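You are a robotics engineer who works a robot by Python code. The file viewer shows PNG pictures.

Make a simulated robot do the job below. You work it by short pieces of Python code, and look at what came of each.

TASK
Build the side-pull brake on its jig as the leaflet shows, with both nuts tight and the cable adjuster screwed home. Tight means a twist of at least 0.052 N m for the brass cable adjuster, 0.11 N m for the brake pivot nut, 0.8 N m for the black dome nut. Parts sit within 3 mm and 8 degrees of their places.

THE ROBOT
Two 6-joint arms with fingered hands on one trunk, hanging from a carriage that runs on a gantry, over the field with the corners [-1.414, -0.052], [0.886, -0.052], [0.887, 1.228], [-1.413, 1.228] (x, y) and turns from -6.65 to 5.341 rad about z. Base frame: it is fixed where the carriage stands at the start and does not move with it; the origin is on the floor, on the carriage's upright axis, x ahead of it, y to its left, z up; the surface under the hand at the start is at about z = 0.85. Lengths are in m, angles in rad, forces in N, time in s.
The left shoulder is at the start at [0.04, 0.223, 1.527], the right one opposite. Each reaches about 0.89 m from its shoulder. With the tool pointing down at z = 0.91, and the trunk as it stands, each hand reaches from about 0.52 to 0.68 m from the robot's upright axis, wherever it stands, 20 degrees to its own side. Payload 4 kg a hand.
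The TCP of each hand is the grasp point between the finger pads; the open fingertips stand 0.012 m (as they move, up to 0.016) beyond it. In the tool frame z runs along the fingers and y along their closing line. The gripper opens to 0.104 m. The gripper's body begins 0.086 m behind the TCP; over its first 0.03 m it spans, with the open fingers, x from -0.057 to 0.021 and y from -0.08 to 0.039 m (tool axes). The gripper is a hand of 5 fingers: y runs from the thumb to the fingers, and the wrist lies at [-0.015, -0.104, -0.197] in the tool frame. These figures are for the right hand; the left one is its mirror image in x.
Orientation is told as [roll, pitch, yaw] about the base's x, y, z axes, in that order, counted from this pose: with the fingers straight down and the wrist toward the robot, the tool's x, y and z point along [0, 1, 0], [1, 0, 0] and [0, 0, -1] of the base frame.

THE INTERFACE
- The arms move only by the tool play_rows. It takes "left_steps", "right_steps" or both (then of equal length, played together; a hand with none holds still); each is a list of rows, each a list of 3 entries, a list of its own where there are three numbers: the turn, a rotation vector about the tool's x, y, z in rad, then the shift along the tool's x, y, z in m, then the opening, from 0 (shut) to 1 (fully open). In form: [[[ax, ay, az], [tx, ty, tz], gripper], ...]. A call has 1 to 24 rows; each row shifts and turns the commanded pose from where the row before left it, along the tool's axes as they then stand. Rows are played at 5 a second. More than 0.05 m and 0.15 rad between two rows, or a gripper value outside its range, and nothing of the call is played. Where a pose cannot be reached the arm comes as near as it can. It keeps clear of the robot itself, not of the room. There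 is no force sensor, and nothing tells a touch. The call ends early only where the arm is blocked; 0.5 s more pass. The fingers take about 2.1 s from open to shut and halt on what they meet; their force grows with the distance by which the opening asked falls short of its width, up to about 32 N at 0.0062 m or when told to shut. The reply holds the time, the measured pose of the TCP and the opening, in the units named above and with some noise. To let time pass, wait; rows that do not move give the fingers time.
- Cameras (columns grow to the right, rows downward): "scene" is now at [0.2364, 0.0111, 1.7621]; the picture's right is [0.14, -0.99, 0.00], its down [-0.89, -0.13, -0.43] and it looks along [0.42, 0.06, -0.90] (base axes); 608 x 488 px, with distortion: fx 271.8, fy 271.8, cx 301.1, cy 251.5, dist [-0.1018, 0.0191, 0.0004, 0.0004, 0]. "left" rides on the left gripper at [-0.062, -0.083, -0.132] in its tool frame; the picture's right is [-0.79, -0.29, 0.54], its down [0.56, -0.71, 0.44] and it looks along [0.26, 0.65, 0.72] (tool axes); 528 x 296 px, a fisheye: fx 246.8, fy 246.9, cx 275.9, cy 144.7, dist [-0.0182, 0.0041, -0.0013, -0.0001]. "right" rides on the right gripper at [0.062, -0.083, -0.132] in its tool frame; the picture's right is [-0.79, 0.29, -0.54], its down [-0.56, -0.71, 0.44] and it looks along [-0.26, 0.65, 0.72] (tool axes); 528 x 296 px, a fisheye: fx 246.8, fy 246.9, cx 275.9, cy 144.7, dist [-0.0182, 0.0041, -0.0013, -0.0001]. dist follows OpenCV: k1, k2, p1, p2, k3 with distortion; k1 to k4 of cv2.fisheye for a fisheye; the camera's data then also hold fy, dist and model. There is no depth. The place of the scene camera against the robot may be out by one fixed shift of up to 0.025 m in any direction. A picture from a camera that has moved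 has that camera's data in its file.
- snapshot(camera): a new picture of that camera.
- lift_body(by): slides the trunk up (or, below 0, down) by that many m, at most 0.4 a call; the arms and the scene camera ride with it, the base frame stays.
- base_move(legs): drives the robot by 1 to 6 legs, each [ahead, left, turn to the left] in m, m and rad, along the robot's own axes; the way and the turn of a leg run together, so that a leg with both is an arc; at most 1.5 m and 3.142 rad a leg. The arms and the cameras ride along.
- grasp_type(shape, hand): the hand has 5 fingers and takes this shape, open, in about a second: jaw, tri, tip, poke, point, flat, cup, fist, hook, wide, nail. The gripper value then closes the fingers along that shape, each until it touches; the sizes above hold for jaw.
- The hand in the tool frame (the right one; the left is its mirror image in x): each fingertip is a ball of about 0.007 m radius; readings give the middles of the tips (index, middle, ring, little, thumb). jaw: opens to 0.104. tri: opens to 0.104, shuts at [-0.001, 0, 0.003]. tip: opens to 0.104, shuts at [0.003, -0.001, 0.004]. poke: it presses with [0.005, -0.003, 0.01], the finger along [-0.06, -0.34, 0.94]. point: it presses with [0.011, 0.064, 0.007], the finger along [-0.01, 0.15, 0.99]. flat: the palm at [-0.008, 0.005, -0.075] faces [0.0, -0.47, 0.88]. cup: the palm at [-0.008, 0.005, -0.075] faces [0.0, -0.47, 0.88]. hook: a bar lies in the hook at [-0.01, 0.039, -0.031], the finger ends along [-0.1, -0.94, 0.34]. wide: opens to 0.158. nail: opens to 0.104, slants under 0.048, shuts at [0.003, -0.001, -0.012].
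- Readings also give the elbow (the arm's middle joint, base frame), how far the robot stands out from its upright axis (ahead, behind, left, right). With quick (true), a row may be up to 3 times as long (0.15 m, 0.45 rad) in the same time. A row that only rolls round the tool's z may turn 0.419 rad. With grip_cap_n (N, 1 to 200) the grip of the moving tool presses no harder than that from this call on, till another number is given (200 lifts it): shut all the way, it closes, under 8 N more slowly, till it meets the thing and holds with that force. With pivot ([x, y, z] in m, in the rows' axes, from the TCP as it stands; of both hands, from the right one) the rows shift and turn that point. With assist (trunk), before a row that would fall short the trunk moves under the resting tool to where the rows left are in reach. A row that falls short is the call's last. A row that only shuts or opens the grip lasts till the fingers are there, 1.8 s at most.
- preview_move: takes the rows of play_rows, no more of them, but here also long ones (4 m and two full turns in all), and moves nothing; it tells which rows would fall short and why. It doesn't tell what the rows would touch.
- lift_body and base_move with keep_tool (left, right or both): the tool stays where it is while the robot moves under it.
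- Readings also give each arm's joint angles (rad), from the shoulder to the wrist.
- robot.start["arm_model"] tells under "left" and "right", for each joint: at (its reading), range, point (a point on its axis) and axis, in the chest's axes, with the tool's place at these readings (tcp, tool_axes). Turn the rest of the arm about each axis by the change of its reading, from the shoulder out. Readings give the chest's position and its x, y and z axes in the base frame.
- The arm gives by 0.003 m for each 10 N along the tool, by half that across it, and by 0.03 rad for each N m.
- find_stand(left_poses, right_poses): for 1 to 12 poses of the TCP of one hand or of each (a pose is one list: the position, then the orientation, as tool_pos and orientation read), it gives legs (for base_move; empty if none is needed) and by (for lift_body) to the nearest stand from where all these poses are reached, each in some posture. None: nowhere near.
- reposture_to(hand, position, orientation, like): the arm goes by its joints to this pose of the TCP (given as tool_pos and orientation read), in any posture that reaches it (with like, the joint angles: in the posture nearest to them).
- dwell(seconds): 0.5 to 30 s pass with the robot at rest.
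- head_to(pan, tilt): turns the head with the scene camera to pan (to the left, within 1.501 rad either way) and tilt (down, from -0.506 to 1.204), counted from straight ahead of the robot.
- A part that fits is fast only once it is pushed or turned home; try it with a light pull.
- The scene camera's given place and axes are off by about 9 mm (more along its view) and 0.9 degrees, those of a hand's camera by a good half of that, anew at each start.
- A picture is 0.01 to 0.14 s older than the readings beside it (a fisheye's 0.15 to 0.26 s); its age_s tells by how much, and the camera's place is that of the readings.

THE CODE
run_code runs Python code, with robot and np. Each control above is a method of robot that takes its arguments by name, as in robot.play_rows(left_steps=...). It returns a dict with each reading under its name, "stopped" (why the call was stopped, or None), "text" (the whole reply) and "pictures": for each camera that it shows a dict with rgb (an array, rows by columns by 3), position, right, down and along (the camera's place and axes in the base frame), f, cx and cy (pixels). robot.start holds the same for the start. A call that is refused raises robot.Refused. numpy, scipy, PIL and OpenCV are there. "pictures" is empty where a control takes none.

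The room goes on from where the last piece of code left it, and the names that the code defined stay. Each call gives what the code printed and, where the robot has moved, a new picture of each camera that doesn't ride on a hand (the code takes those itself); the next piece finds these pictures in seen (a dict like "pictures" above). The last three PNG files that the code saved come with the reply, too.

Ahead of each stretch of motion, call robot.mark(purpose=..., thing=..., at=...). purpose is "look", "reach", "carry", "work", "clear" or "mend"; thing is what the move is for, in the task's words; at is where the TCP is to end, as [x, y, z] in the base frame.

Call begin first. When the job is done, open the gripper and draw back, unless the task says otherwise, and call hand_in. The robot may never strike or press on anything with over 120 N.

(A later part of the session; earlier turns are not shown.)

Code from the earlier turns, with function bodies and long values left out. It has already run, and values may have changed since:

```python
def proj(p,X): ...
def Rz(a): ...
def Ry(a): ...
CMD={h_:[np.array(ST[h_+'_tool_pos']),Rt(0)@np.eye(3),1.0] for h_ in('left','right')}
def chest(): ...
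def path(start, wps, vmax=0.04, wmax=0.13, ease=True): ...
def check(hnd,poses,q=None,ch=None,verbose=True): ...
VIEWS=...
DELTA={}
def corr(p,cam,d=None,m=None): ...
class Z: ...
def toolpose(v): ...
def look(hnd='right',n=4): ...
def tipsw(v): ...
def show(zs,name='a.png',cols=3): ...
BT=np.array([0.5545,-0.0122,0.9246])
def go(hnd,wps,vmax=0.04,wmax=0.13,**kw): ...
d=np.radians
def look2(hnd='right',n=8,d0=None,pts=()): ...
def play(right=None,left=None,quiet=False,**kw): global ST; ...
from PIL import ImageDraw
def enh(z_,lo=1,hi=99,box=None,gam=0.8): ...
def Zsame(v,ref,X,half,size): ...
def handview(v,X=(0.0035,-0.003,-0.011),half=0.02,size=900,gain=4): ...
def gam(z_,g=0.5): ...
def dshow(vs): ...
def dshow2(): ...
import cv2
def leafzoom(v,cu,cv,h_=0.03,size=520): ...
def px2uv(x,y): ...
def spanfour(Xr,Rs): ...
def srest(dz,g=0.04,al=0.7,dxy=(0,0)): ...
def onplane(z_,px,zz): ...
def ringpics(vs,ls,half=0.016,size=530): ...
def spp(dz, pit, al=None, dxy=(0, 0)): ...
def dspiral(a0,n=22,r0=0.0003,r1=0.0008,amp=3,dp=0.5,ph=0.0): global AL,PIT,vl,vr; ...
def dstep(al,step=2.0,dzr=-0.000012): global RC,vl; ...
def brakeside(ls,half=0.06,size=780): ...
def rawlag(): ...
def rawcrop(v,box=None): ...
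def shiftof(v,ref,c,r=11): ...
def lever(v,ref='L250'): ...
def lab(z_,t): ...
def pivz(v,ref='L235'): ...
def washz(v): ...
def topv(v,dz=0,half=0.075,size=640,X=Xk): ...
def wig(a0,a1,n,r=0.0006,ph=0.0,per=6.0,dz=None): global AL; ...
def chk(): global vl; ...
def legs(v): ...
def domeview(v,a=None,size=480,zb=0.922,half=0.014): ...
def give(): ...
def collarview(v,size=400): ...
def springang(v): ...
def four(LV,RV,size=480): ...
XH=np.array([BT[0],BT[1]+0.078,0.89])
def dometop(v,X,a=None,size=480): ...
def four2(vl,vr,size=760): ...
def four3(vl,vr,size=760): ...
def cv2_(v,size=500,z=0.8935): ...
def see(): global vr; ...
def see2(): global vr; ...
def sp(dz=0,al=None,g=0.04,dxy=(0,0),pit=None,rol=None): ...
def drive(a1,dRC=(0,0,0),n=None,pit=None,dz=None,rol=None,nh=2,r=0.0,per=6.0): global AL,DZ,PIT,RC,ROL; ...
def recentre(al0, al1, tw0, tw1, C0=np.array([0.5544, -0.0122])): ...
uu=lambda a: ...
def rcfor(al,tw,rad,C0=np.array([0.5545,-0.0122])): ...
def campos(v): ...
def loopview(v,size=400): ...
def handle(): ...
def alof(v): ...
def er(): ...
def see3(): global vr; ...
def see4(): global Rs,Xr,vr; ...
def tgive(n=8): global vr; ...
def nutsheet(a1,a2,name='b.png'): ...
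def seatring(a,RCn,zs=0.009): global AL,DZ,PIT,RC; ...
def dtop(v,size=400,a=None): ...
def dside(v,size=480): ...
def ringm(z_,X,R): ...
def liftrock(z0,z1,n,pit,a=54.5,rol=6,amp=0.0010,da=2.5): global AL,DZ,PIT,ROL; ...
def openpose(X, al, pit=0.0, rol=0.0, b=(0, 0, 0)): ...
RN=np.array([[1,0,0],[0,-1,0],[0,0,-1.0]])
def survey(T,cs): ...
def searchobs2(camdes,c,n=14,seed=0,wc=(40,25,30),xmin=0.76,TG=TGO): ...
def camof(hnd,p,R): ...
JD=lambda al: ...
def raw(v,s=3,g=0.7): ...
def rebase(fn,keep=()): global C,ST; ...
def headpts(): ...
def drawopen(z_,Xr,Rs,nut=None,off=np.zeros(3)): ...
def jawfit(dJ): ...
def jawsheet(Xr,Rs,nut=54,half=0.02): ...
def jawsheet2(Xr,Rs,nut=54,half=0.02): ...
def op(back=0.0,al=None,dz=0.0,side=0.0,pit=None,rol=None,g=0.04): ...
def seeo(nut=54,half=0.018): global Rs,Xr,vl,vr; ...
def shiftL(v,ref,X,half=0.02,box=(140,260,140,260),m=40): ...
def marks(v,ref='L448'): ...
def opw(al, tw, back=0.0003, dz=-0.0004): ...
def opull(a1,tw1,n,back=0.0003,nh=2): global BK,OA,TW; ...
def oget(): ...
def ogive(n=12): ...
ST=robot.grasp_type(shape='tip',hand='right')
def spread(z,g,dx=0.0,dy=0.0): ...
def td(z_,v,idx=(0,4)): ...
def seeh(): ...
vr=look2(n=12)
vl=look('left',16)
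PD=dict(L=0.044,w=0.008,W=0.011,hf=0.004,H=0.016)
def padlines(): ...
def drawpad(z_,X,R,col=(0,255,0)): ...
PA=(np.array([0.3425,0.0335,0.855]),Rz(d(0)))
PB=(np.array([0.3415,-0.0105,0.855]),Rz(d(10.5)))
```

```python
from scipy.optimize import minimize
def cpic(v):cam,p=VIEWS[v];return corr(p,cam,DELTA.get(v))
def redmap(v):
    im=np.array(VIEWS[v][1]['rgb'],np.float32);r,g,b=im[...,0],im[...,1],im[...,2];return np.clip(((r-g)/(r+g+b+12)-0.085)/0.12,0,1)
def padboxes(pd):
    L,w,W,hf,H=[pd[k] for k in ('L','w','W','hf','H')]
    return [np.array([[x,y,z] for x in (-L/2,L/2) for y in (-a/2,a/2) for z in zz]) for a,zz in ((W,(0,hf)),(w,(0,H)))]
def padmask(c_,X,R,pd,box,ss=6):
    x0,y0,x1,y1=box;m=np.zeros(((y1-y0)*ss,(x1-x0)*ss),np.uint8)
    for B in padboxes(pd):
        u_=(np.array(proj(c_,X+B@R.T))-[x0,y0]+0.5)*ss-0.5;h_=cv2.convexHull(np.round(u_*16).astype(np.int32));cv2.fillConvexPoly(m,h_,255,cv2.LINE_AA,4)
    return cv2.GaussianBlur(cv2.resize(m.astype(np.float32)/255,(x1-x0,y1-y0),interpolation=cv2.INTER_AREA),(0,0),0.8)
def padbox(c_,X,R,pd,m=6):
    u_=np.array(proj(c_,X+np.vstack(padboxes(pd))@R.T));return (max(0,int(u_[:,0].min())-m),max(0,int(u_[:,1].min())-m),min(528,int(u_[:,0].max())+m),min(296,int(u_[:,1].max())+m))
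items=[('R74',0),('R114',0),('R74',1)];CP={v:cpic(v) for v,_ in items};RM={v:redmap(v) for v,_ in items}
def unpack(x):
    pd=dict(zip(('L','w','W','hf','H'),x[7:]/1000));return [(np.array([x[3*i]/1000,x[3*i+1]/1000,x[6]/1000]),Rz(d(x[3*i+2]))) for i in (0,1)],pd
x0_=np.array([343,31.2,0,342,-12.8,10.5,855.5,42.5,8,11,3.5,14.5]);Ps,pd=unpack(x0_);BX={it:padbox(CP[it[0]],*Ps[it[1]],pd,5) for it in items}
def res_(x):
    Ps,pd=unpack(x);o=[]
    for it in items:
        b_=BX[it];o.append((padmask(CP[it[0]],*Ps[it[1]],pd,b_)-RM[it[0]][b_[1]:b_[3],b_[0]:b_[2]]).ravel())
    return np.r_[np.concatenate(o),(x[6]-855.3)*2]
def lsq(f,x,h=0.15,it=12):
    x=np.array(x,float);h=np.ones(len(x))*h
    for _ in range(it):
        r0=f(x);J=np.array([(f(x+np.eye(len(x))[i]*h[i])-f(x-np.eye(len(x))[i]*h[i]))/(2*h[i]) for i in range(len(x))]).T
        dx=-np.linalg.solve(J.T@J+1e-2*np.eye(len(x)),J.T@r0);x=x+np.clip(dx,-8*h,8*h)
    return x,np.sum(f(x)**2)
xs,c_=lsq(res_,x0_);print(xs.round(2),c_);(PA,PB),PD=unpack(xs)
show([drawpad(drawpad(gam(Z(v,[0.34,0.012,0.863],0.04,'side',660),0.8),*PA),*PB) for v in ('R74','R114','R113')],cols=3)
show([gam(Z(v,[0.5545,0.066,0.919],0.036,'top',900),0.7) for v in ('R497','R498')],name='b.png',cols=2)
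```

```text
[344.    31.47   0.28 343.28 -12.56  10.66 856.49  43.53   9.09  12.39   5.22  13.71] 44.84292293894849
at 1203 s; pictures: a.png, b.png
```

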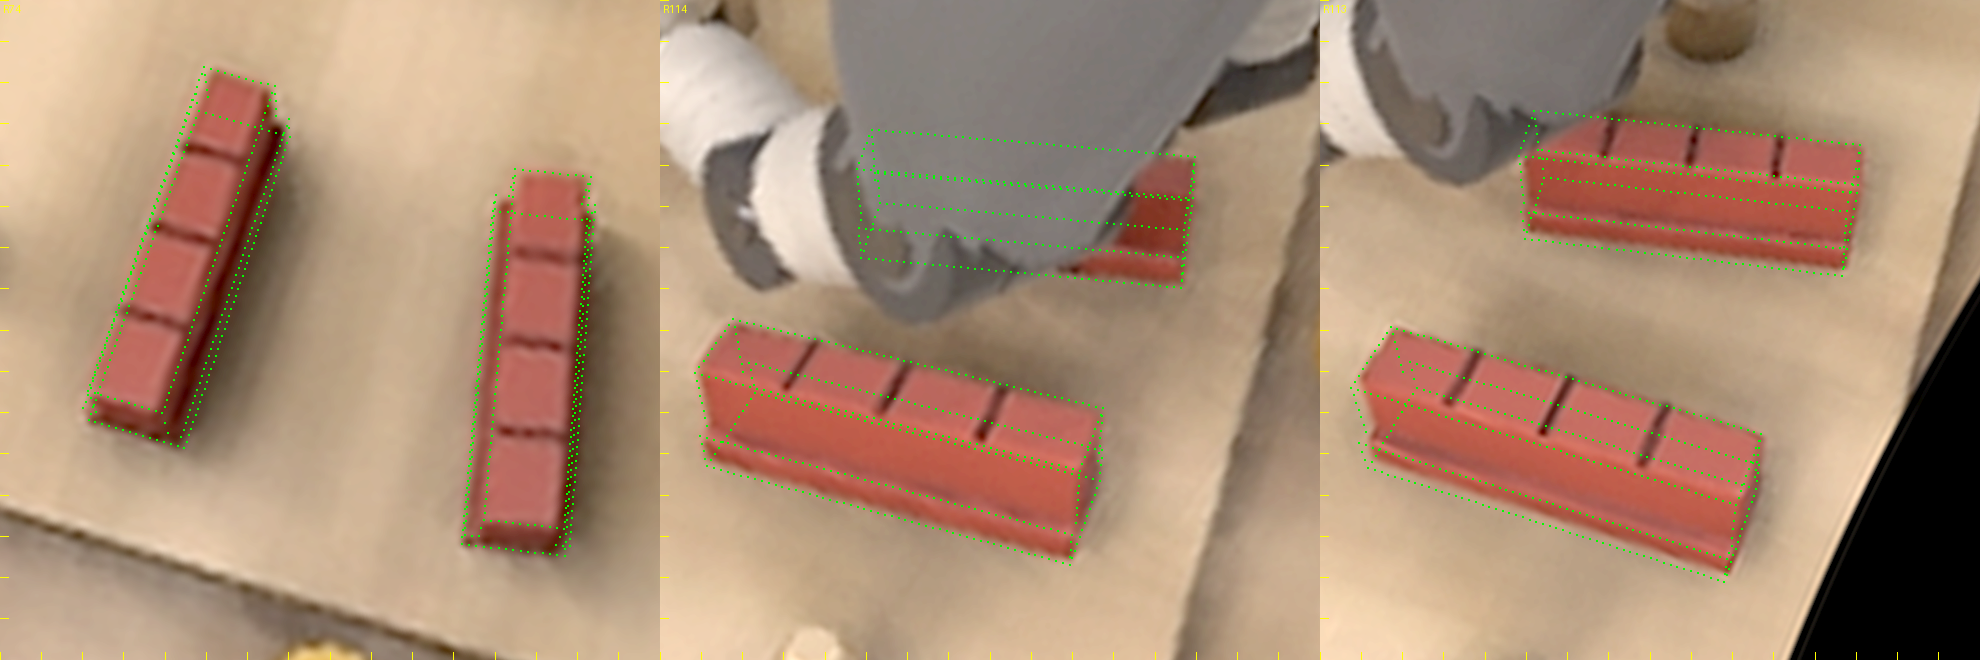

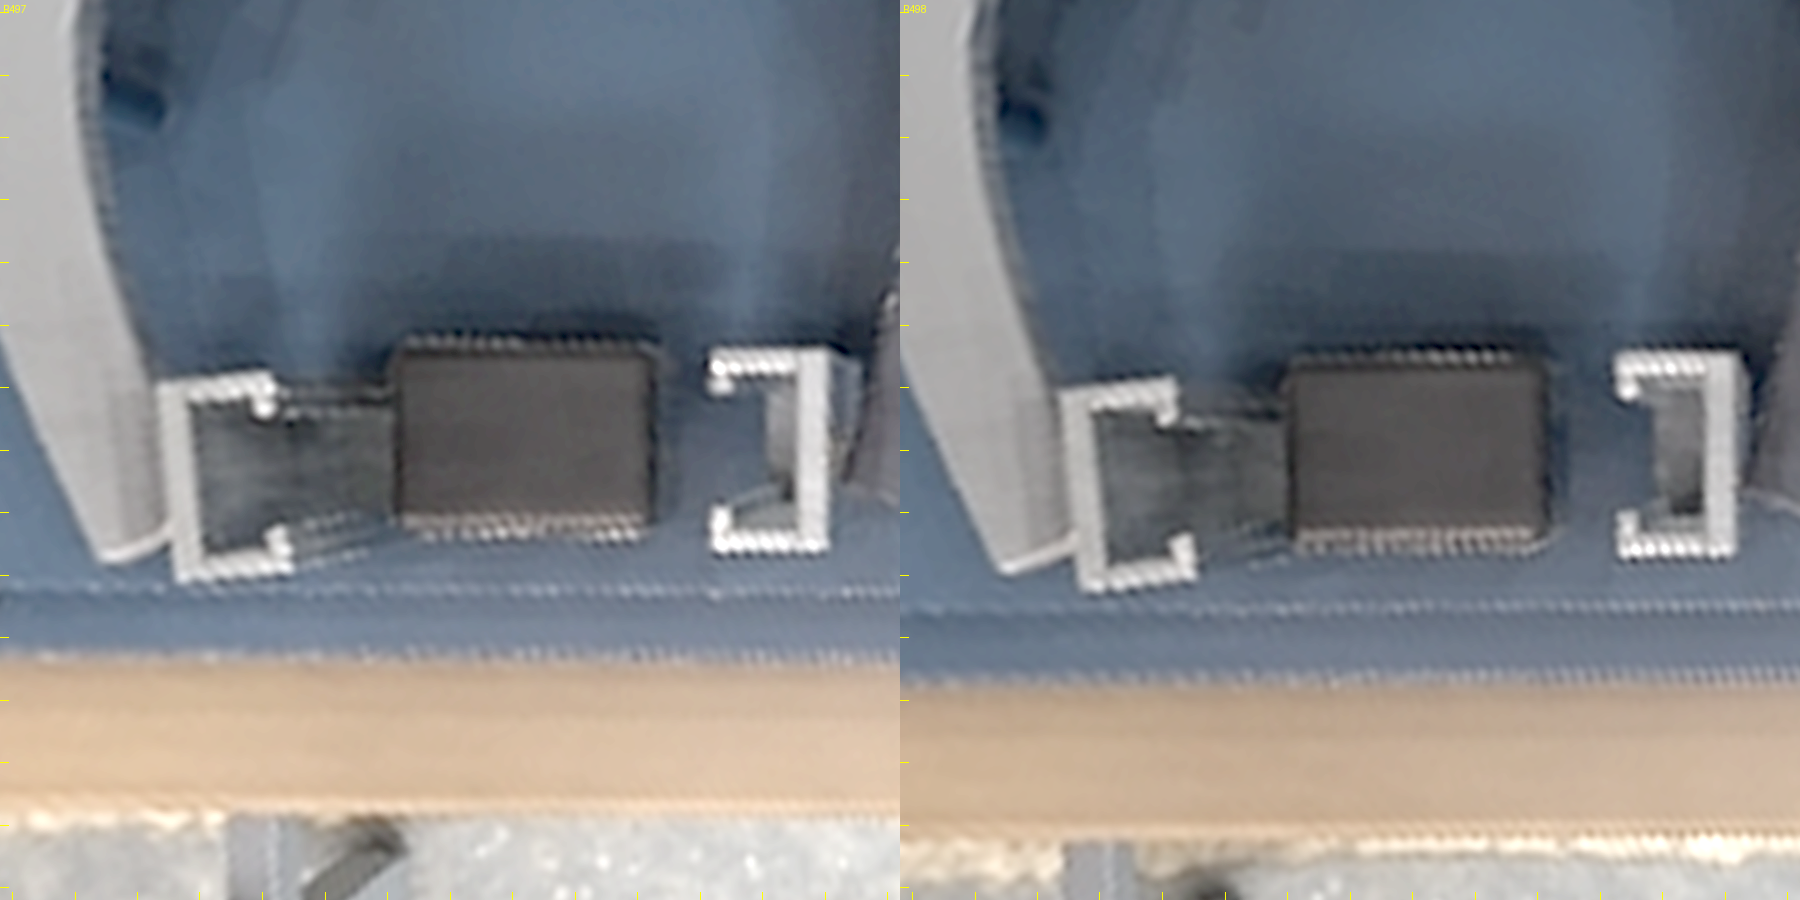

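```python
PD=dict(L=0.0426,w=0.0082,W=0.0114,hf=0.0042,H=0.0138);PA=(PA[0]*[1,1,0]+[0,0,0.8562],PA[1]);PB=(PB[0]*[1,1,0]+[0,0,0.8562],PB[1])
n_=np.array([0.0055,0.021,0.0018]);n_/=np.linalg.norm(n_);zg=np.array([0,0,1.0])-n_*n_[2];zg/=np.linalg.norm(zg);GT=np.c_[np.cross(n_,zg),n_,zg];PC=np.array([0.003,-0.0005,0.006])
def pinchpose(X,Rp,end,lean,inset=0.006,hz=0.0098):
    # pad pose (X,Rp); end=+1 pinches its +x end; lean>0 leans the wrist toward the pad's +x
    P_=X+Rp@np.array([end*(PD['L']/2-inset),0,hz]);R=Rp@Ry(d(lean))@RN@GT.T;return P_-R@PC,R
def holderpose(side,zb):
    # side +1 silver, -1 dark; zb: height of the pad's lower end
    return np.array([BT[0]+side*0.0279,0.0657,zb+PD['L']/2]),Ry(d(-90*side))
im=raw(vr,3);dr=ImageDraw.Draw(im);pp,RR=toolpose(vr);c_=cpic(vr)
for end,lean,cl in ((1,45,(0,255,0)),(1,55,(255,255,0)),(-1,-30,(0,255,255))):
    p_,R_=pinchpose(np.zeros(3),np.eye(3),end,lean)
    for l_ in padlines():
        W_=pp+((l_-p_)@R_)@RR.T;u_=(np.array(proj(c_,W_))+0.5)*3;dr.line([tuple(x) for x in u_],fill=cl)
im.save('a.png')
c0_,_=chest()
T={}
for lean in (45,50):T['pkS%d'%lean]=pinchpose(*PB,1,lean);T['plS%d'%lean]=pinchpose(*holderpose(1,0.895),1,lean);T['plSh%d'%lean]=pinchpose(*holderpose(1,0.925),1,lean)
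survey(T,[c0_])
T={}
for lean in (-20,-25,-30,-35):T['pkD%d'%lean]=pinchpose(*PA,-1,lean);T['plD%d'%lean]=pinchpose(*holderpose(-1,0.925),-1,lean)
survey(T,[c0_,c0_+[0,0,-0.04],c0_+[0,0,-0.07],c0_+[0.03,0,-0.05]])
```

```text
[0.884 0.31  1.549] pkS45 (0.0, 0.61, 0.87) | plS45 (0.0, 0.51, 1.7) | plSh45 (0.0, 0.44, 1.82) | pkS50 (0.0, 0.58, 0.81) | plS50 (0.0, 0.49, 1.76) | plSh50 (0.0, 0.42, 1.87)
[0.884 0.31  1.549] pkD-20 (0.0, 0.86, 0.9) | plD-20 (0.0, 0.13, 1.23) | pkD-25 (0.0, 0.65, 0.69) | plD-25 (0.0, 0.13, 1.31) | pkD-30 (0.022, 0.33, 0.37) | plD-30 (0.0, 0.13, 1.38) | pkD-35 (0.052, 0.29, 0.32) | plD-35 (0.0, 0.14, 1.44)
[0.884 0.31  1.509] pkD-20 (0.0, 0.76, 1.18) | plD-20 (0.0, 0.11, 1.42) | pkD-25 (0.0, 0.83, 1.05) | plD-25 (0.0, 0.11, 1.49) | pkD-30 (0.0, 0.76, 0.89) | plD-30 (0.0, 0.11, 1.55) | pkD-35 (0.0, 0.62, 0.65) | plD-35 (0.0, 0.11, 1.61)
[0.884 0.31  1.479] pkD-20 (0.0, 0.64, 1.34) | plD-20 (0.0, 0.09, 1.55) | pkD-25 (0.0, 0.71, 1.22) | plD-25 (0.0, 0.09, 1.62) | pkD-30 (0.0, 0.72, 1.09) | plD-30 (0.0, 0.09, 1.67) | pkD-35 (0.0, 0.68, 0.93) | plD-35 (0.0, 0.09, 1.73)
[0.914 0.31  1.499] pkD-20 (0.0, 0.81, 1.07) | plD-20 (0.0, 0.18, 1.47) | pkD-25 (0.0, 0.77, 0.92) | plD-25 (0.0, 0.18, 1.54) | pkD-30 (0.0, 0.67, 0.71) | plD-30 (0.0, 0.18, 1.6) | pkD-35 (0.024, 0.29, 0.33) | plD-35 (0.0, 0.19, 1.66)
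at 1203 s; pictures: a.png
```

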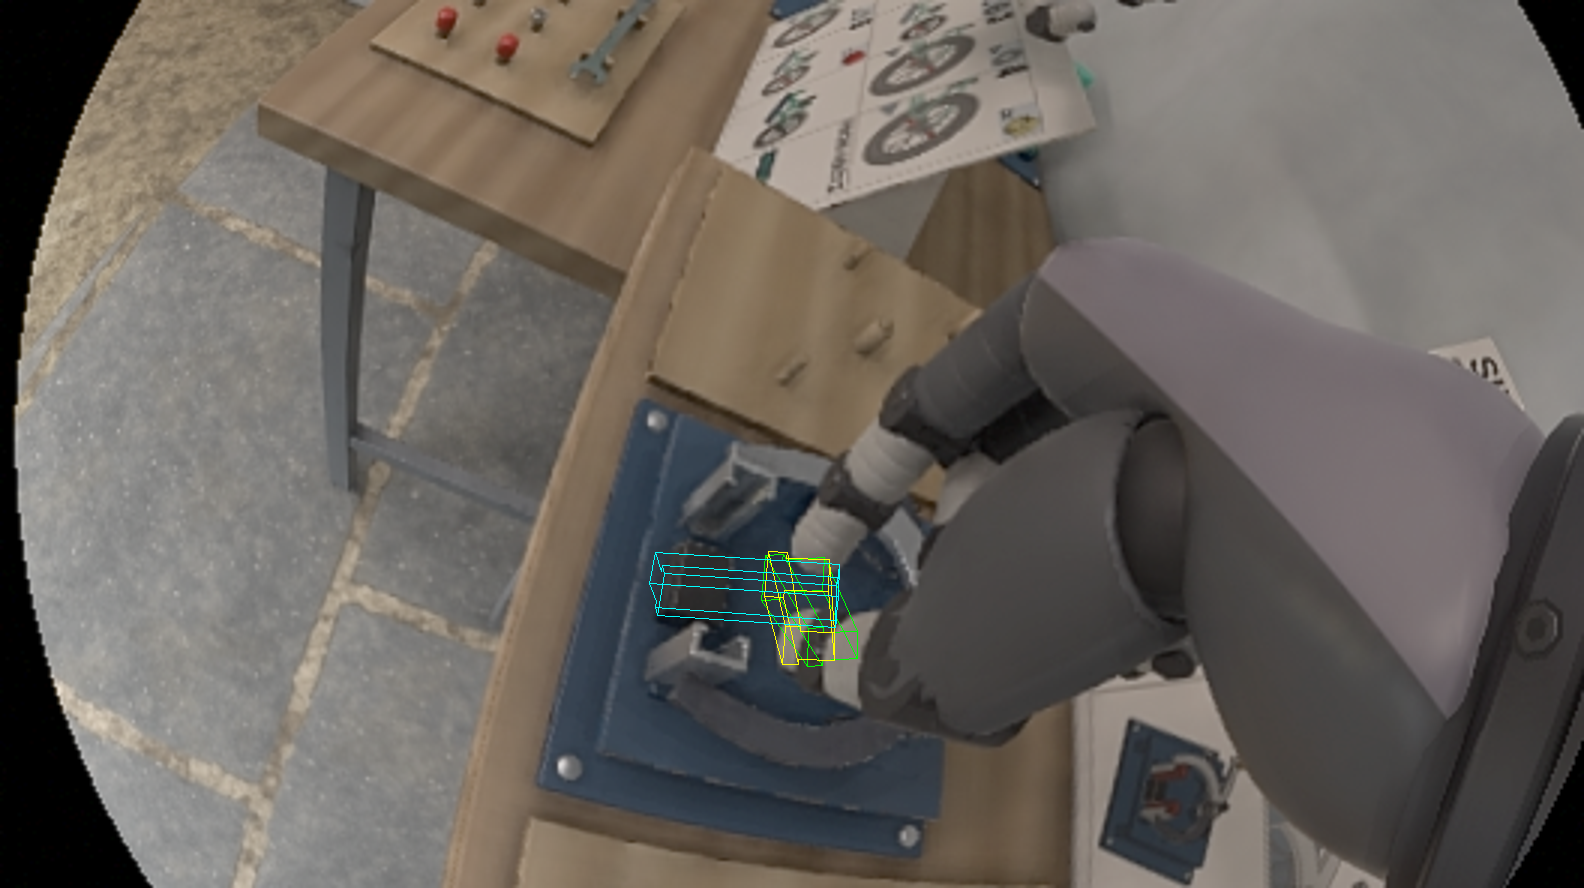

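```python
zs=[];v='R517';pp,RR=toolpose(v)
for lean in (45,50,55):
    p_,R_=pinchpose(np.zeros(3),np.eye(3),1,lean,hz=0.0103);Rp=RR@R_.T;X_=pp-Rp@p_
    zs.append(drawpad(gam(handview(v,(0,0,0.012),0.025,640,gain=1),0.6),X_,Rp))
    for nm,P_ in (('A',PA),('B',PB)):
        p_,R_=pinchpose(*P_,1,lean,hz=0.0103);print(lean,nm,'cam',(p_+R_@[0.062,-0.083,-0.132]).round(3),'wrist',(p_+R_@[-0.015,-0.104,-0.197]).round(3),'idx',(p_+np.array([[0.021,0.035,-0.035],[0.024,0.04,-0.075],[0.015,-0.04,-0.045],[0.024,-0.06,-0.11]])@R_.T).round(3).tolist())
cams=[]
for v in ('L446','L444','L466'):
    rv_={'L446':'R498','L444':'R496','L466':'R519'}[v];X_=cpic(rv_)['position'];zs.append(enh(Z(v,X_,0.08,'side',640),0.5,99.5,gam=0.7))
show(zs,cols=3)
```

```text
45 A cam [0.508 0.108 0.905] wrist [0.502 0.153 0.997] idx [[0.397, -0.004, 0.892], [0.426, -0.006, 0.919], [0.408, 0.071, 0.885], [0.463, 0.094, 0.92]]
45 B cam [0.49  0.092 0.905] wrist [0.477 0.136 0.997] idx [[0.401, -0.038, 0.892], [0.431, -0.034, 0.919], [0.399, 0.038, 0.885], [0.449, 0.07, 0.92]]
50 A cam [0.51  0.108 0.892] wrist [0.513 0.153 0.984] idx [[0.399, -0.004, 0.888], [0.431, -0.006, 0.913], [0.41, 0.071, 0.881], [0.467, 0.094, 0.911]]
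50 B cam [0.493 0.093 0.892] wrist [0.487 0.138 0.984] idx [[0.403, -0.037, 0.888], [0.435, -0.034, 0.913], [0.401, 0.038, 0.881], [0.453, 0.071, 0.911]]
55 A cam [0.512 0.108 0.878] wrist [0.522 0.153 0.97 ] idx [[0.4, -0.004, 0.885], [0.434, -0.006, 0.907], [0.411, 0.071, 0.876], [0.47, 0.094, 0.901]]
55 B cam [0.495 0.093 0.878] wrist [0.497 0.14  0.97 ] idx [[0.405, -0.037, 0.885], [0.439, -0.033, 0.907], [0.402, 0.038, 0.876], [0.456, 0.071, 0.901]]
at 1203 s; pictures: a.png
```

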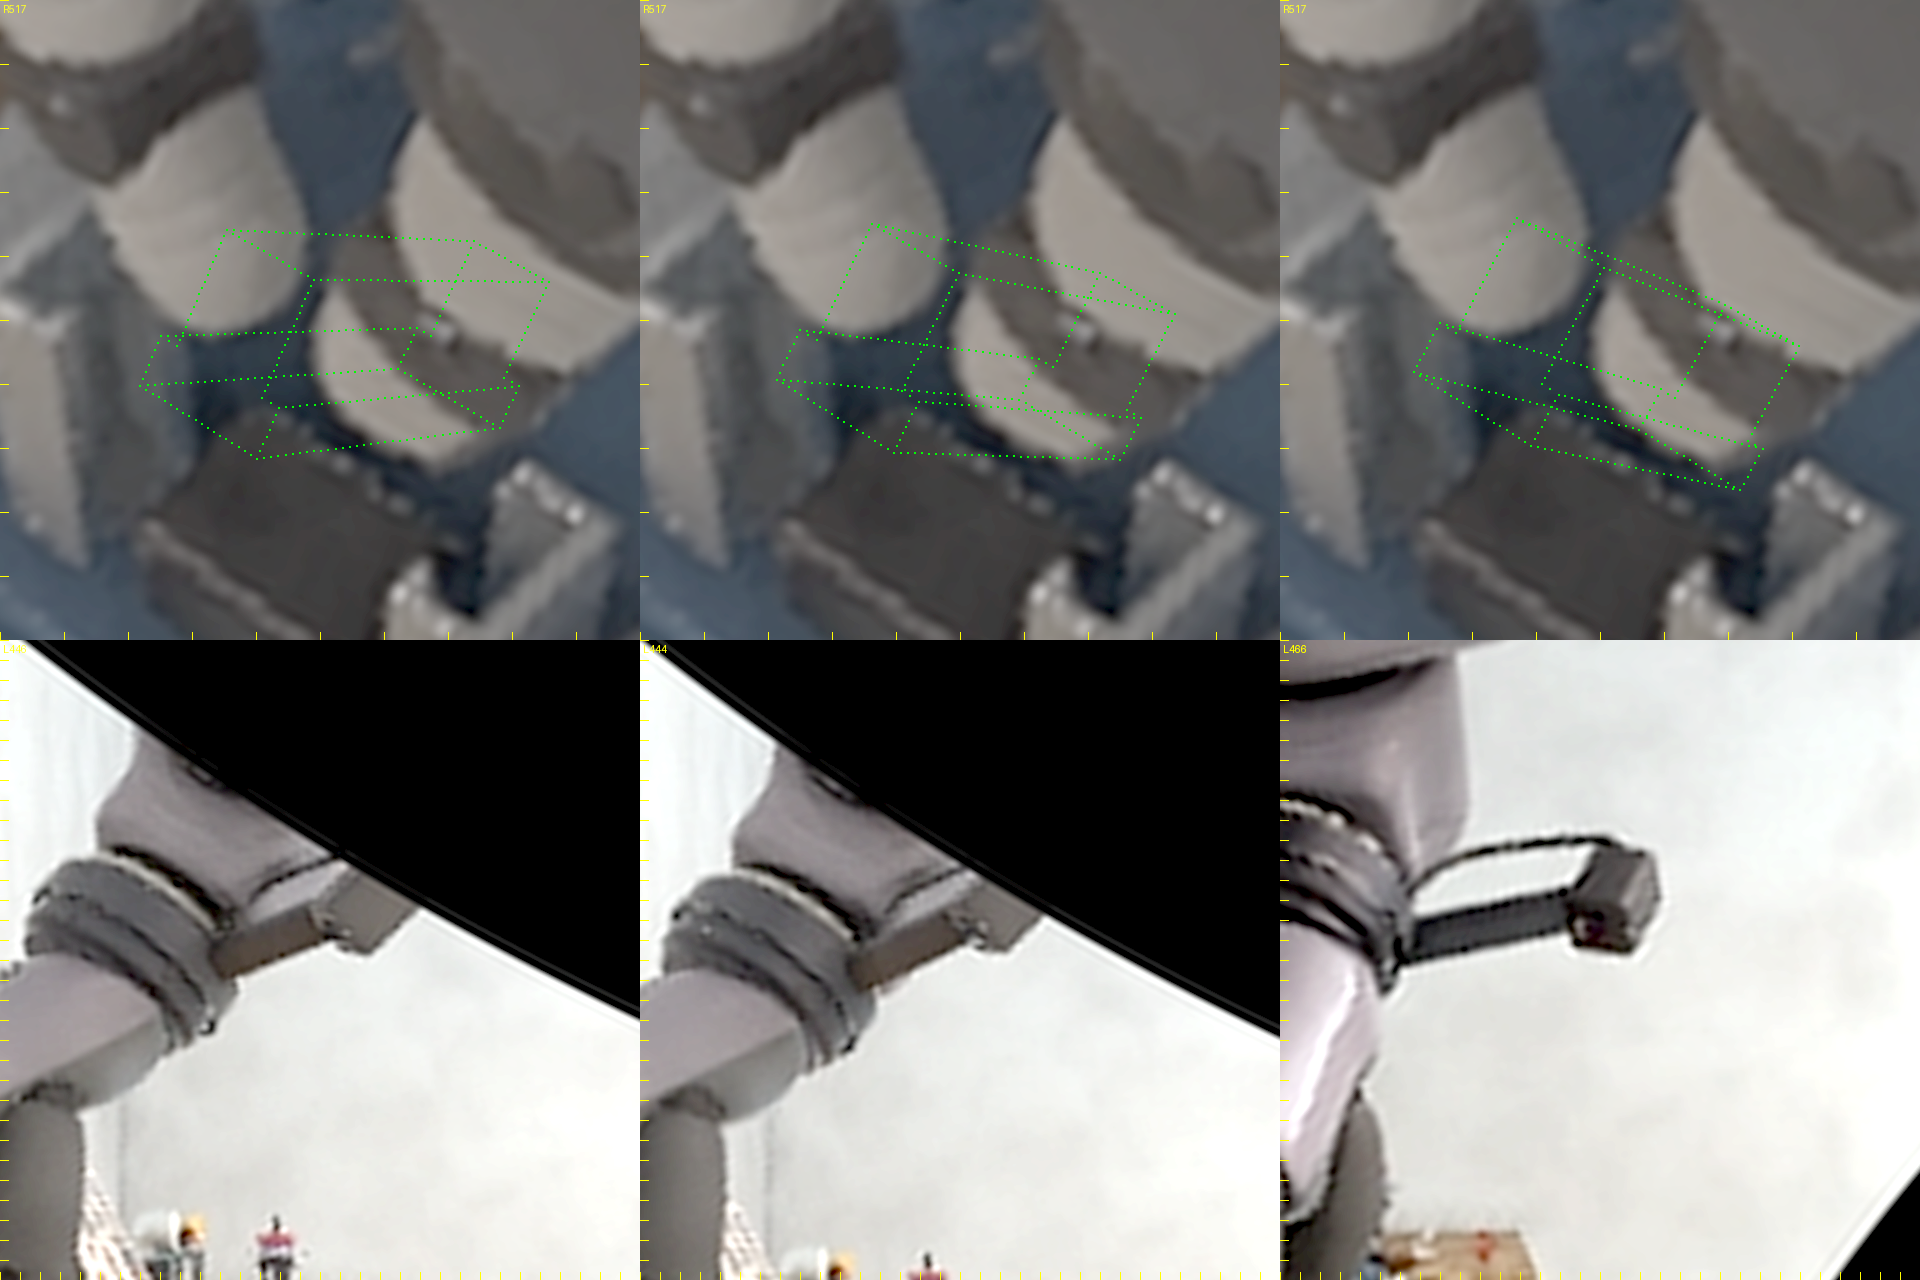

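```python
LEAN=51;HZ=0.0105;BP=np.array([0.003,-0.0005,0.003])
pk,Rk=pinchpose(*PA,1,LEAN,hz=HZ)
HP=np.array([[0,0,0.0136],[0.021,0.035,-0.035],[0.024,0.045,-0.075],[0.015,-0.04,-0.045],[0.024,-0.06,-0.11],[-0.015,0.045,-0.03],[-0.038,0.04,-0.04],[-0.058,0.035,-0.05],[-0.058,0,-0.075],[-0.058,-0.03,-0.12],[0.062,-0.083,-0.132],[0.075,-0.10,-0.15],[-0.015,-0.104,-0.197]])
def boxdist(P_,lo,hi):return np.linalg.norm(np.maximum(0,np.maximum(np.array(lo)-P_,P_-np.array(hi))),axis=1)
def clear(poses):
    m=np.array([boxdist(p[0]+[0.003,0,0.003]+HP@p[1].T,[0.505,-0.04,0.8],[0.63,0.077,0.921]) for p in poses]);z=np.array([(p[0]+[0.003,0,0.003]+HP@p[1].T)[:,2] for p in poses])
    print('to brake',m.min(0).round(3),'\nlowest',z.min(0).round(3))
p0,R0_,_=CMD['right']
PR=path(CMD['right'],[(np.array([0.46,0.05,0.975]),Rz(d(28))@Ry(d(12))@RN,0.15),(pk-BP+[0.006,0,0.06],Rk,0.15),(pk-BP+[0,0,0.022],Rk,0.15,0.012)],0.03,0.14)
print(len(PR),check('right',PR,verbose=False));clear(PR);clear([(pk-BP,Rk)])
robot.mark(purpose='reach',thing='red brake pad',at=list(pk))
play(right=PR+[PR[-1]]*2)
vr=look2(n=12);vl=look('left',8)
def padsheet(X,R,others=(),half=0.03):
    zs=[]
    z_=drawpad(gam(Z(vr,X,half,'side',660),0.7),X,R)
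    for o in others:drawpad(z_,*o)
    zs.append(z_);zs.append(td(gam(handview(vr,PC,0.022,660,gain=1),0.7),vr));zs.append(td(drawpad(enh(Zsame(vl,'L448',X,0.05,660),0.5,99.5),X,R),vr));show(zs,cols=3)
padsheet(*PA,others=[PB],half=0.05);raw(vr).save('b.png')
```

```text
18 (np.float64(6.193967058606448e-06), np.float64(0.40302256296894057), np.float64(0.5500837022640858), array([-0.3613,  0.338 ,  0.9665, -1.8195, -0.6724,  1.7512]))
to brake [0.032 0.073 0.075 0.085 0.042 0.075 0.086 0.097 0.122 0.119 0.032 0.047 0.113] 
lowest [0.886 0.91  0.935 0.902 0.931 0.936 0.958 0.978 0.985 1.005 0.911 0.909 1.004]
to brake [0.154 0.106 0.074 0.095 0.041 0.133 0.14  0.148 0.128 0.105 0.032 0.047 0.098] 
lowest [0.864 0.888 0.913 0.88  0.909 0.914 0.936 0.956 0.963 0.983 0.889 0.887 0.982]
right t 1207.2 cmd [0.359  0.0328 0.8918] meas-cmd mm [ 4.3 -2.1  3.2] rot mrad [-8. -5.  8.] w 0.015 chest z 1.5489 stopped None
R521 ['scr_fr'] delta [-0.   0.1 -0.  -0.5 -0.1  0.2] tool-cmd [ 4.3 -2.8  3.1] [-8.  -5.1  6.9]
at 1207 s; pictures: scene, a.png, b.png
```

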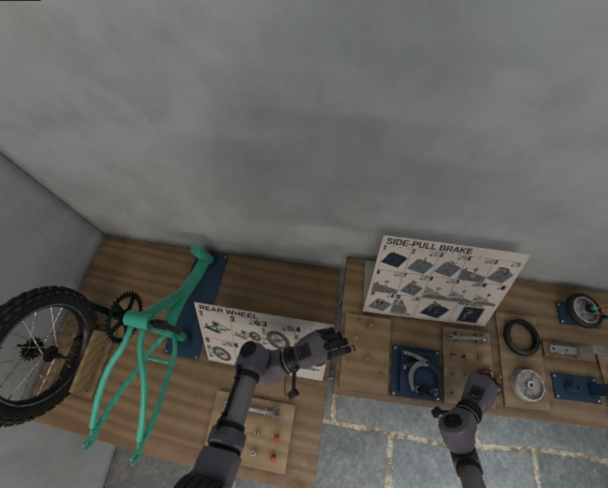

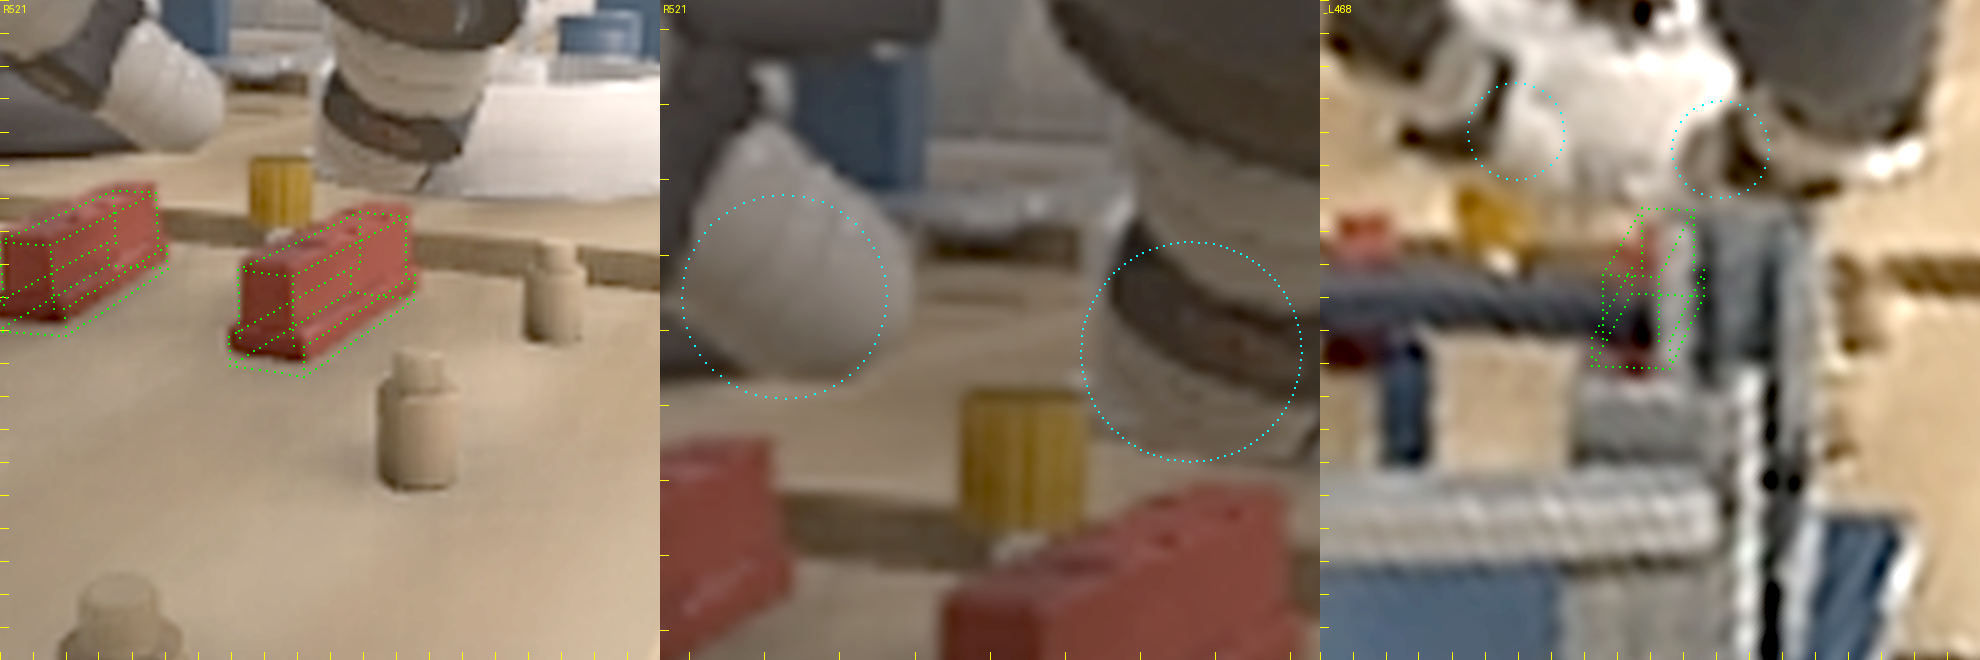

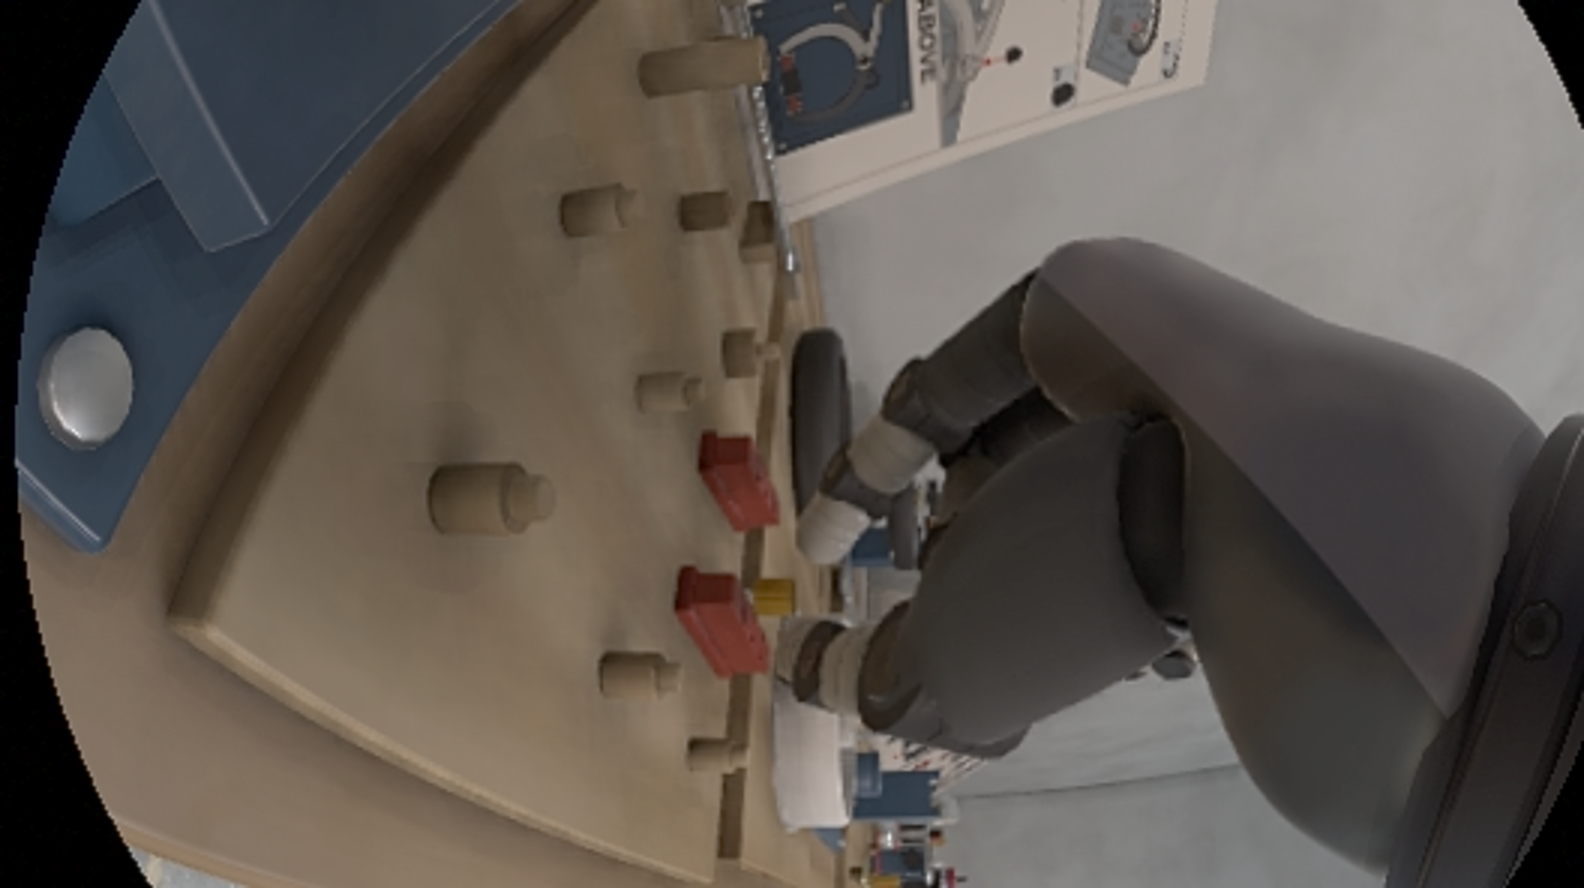

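```python
import inspect
print(vr,vl,toolpose(vr))
padsheet(*PA,others=[PB])
raw(vr).save('raw.png')
print(GT,RN,PC)
```

```text
R521 L468 (array([0.3633, 0.0301, 0.8949]), array([[ 0.6317, -0.0873, -0.7703],
       [-0.251 , -0.9631, -0.0967],
       [-0.7334,  0.2545, -0.6303]]))
[[ 0.9674  0.2525 -0.0209]
 [-0.2534  0.9641 -0.0799]
 [ 0.      0.0826  0.9966]] [[ 1.  0.  0.]
 [ 0. -1.  0.]
 [ 0.  0. -1.]] [ 0.003  -0.0005  0.006 ]
at 1207 s; pictures: a.png, raw.png
```

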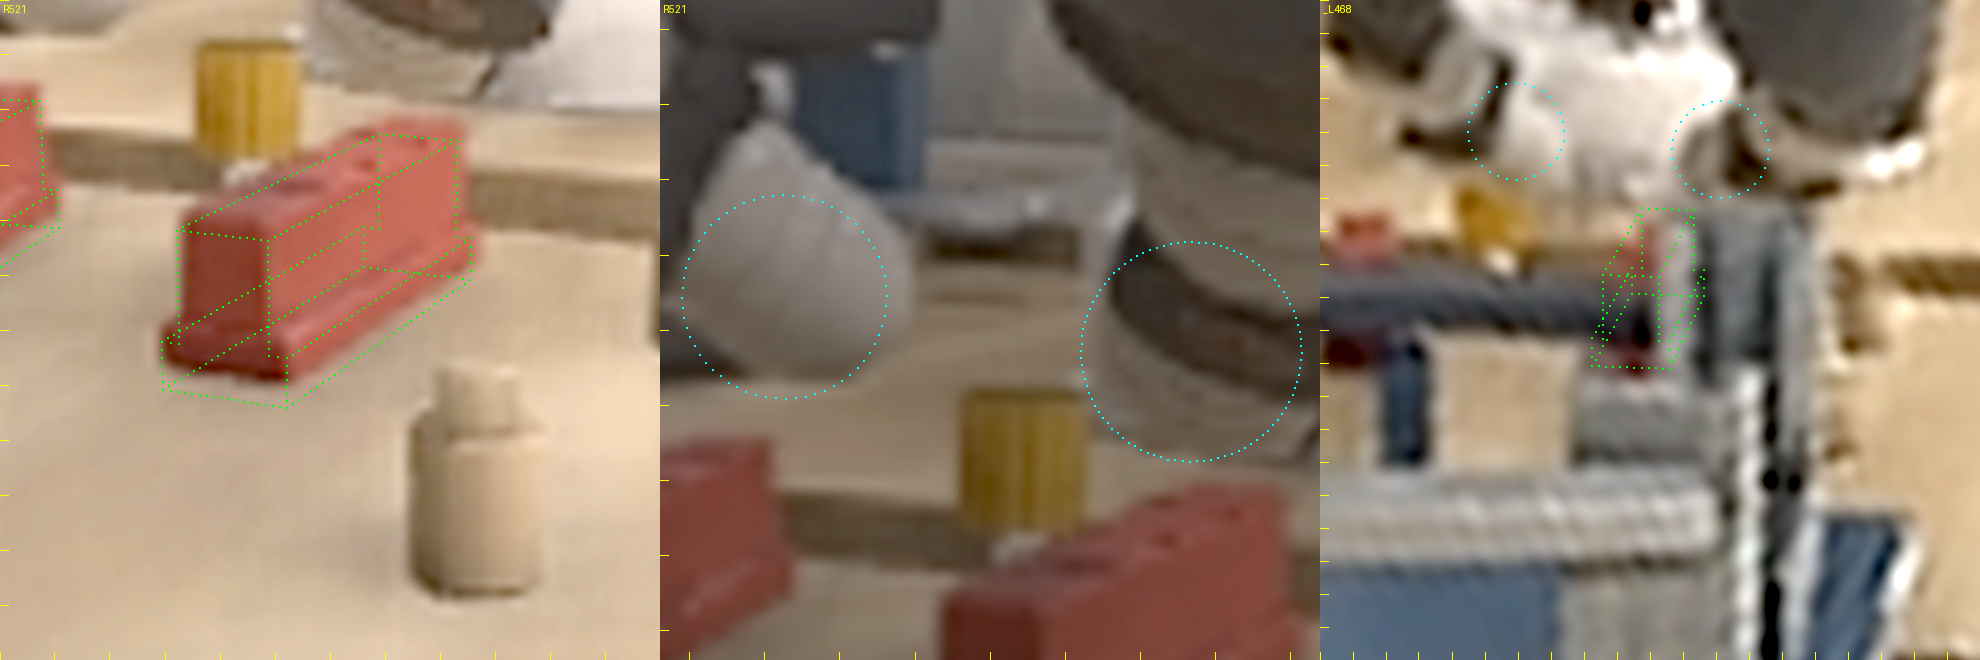

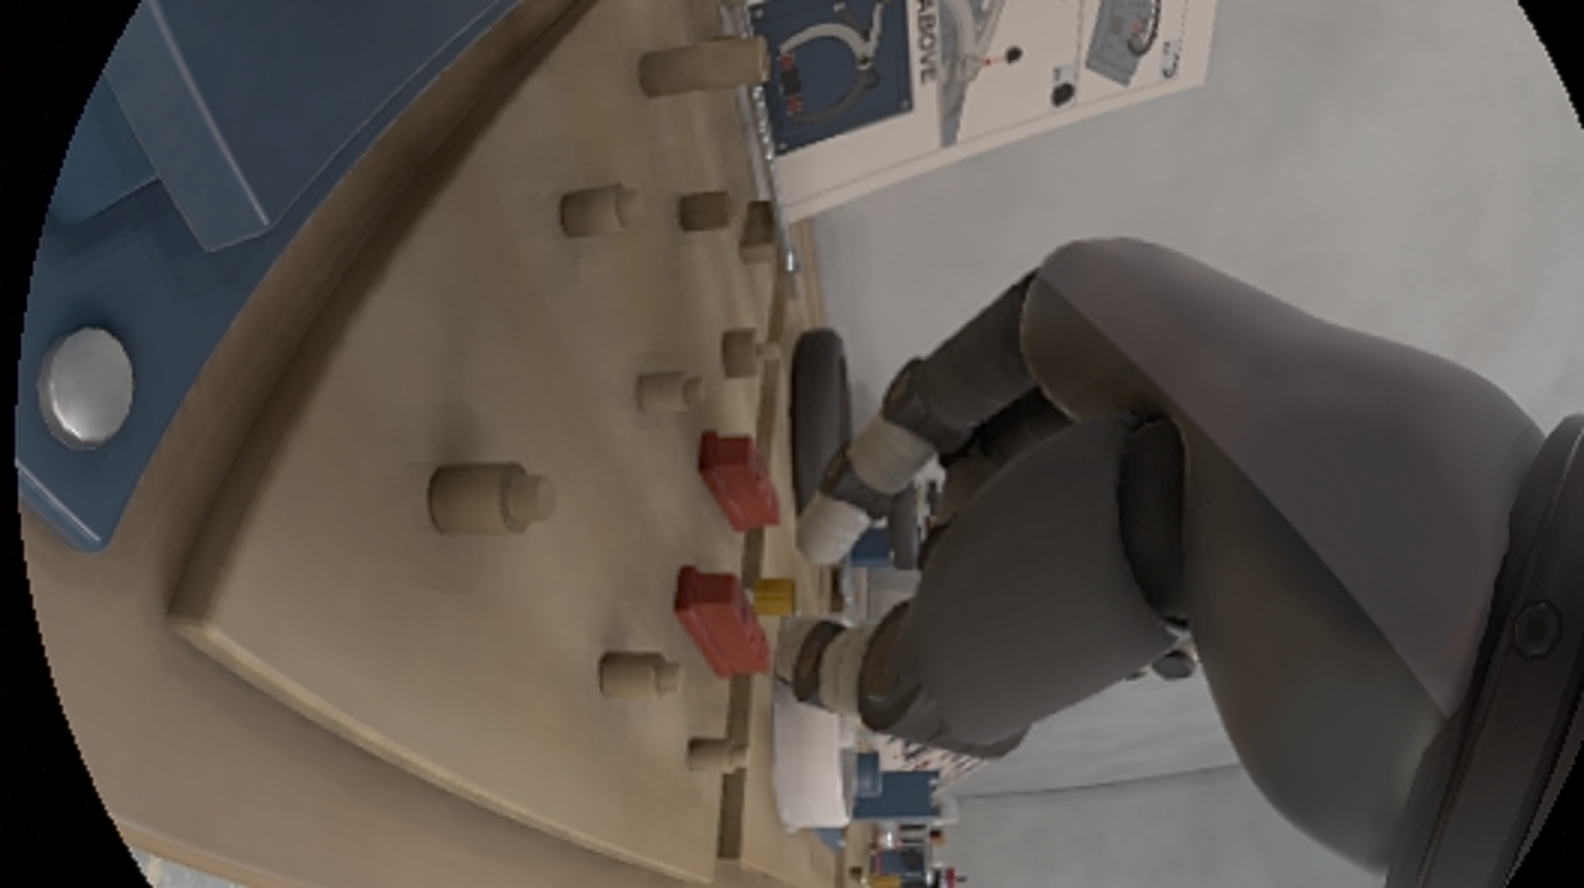

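```python
print(tipsw(vr).round(4),VIEWS[vr][1]['tips'].round(4))
pp,RR=toolpose(vr)
print('pinch centre now',pp+RR@PC,'goal',pk+Rk@PC)
print(DELTA.get(vr))
print(ST['text'])
```

```text
[[0.3626 0.0144 0.8904]
 [0.3935 0.0415 0.9305]
 [0.3901 0.0493 0.9467]
 [0.3861 0.0561 0.9622]
 [0.362  0.0443 0.8885]] [[ 0.0068  0.014   0.0049]
 [-0.0099 -0.0046 -0.0468]
 [-0.0259 -0.0077 -0.0551]
 [-0.0415 -0.0099 -0.0625]
 [ 0.0003 -0.0152  0.0037]]
pinch centre now [0.3606 0.0292 0.8888] goal [0.3593 0.0315 0.8667]
[-0.      0.0001 -0.     -0.0005 -0.0001  0.0002]
time_s: 1207.2
left_tool_pos: [0.8033, -0.0095, 1.0482]
left_orientation: [-0.193, -1.233, -2.519]
left_width: 0.0202
left_shape: nail
left_fingertips: [[-0.0072, 0.016, -0.0123], [0.0094, -0.0041, -0.0475], [0.0262, -0.0072, -0.0554], [0.0423, -0.0093, -0.0618], [0.0004, -0.0186, -0.0133]]
left_joint angles: [-0.236, -0.166, 0.0, 1.403, 1.895, -1.276, -2.059]
left_elbow: [1.0503, 0.3207, 1.2112]
right_tool_pos: [0.3633, 0.0307, 0.895]
right_orientation: [-0.861, -0.257, -1.66]
right_width: 0.015
right_shape: tip
right_fingertips: [[0.0068, 0.014, 0.0049], [-0.0099, -0.0046, -0.0468], [-0.0259, -0.0077, -0.0551], [-0.0415, -0.0099, -0.0625], [0.0003, -0.0152, 0.0037]]
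right_joint angles: [-0.365, 0.335, 0.0, 0.988, -1.815, -0.668, 1.742]
right_elbow: [0.5457, 0.3564, 1.235]
right joints allow a turn about the tool's z of: [1.396, -0.524]
trunk travel left (down, up): [-0.722, 0.078]
robot x, y, heading: [0.8857, 0.3135, -1.567]
stands out: [0.363, 0.12, 0.287, 0.535]
chest position: [0.8839, 0.3103, 1.5489]
chest axes: [[0.0016, -1.0, 0.0], [1.0, 0.0016, 0.0], [0.0, 0.0, 1.0]]
head pan, tilt: [0.145, 1.129]
at 1207 s; pictures: none, as the robot has not moved
```

```python
p_=CMD['right'][0]+[-0.0012,0.0020,-0.0205]
robot.mark(purpose='reach',thing='red brake pad',at=list(p_))
go('right',[(p_,None,None,0.008),(None,None,None),(None,None,None)],quiet=True)
vr=look('right',4);vl=look('left',2)
pp,RR=toolpose(vr);print('pinch centre now',pp+RR@PC,tipsw(vr)[[0,4]].round(4))
padsheet(*PA,others=[PB])
```

```text
R522 ['scr_fr'] delta [ 0.1 -0.2  0.1  0.9  0.1 -0.5] tool-cmd [ 2.7 -3.8  1.3] [-9.2 -6.1  7.2]
pinch centre now [0.3579 0.0302 0.8665] [[0.3598 0.0154 0.8681]
 [0.3592 0.0453 0.8662]]
at 1208 s; pictures: scene, a.png
```

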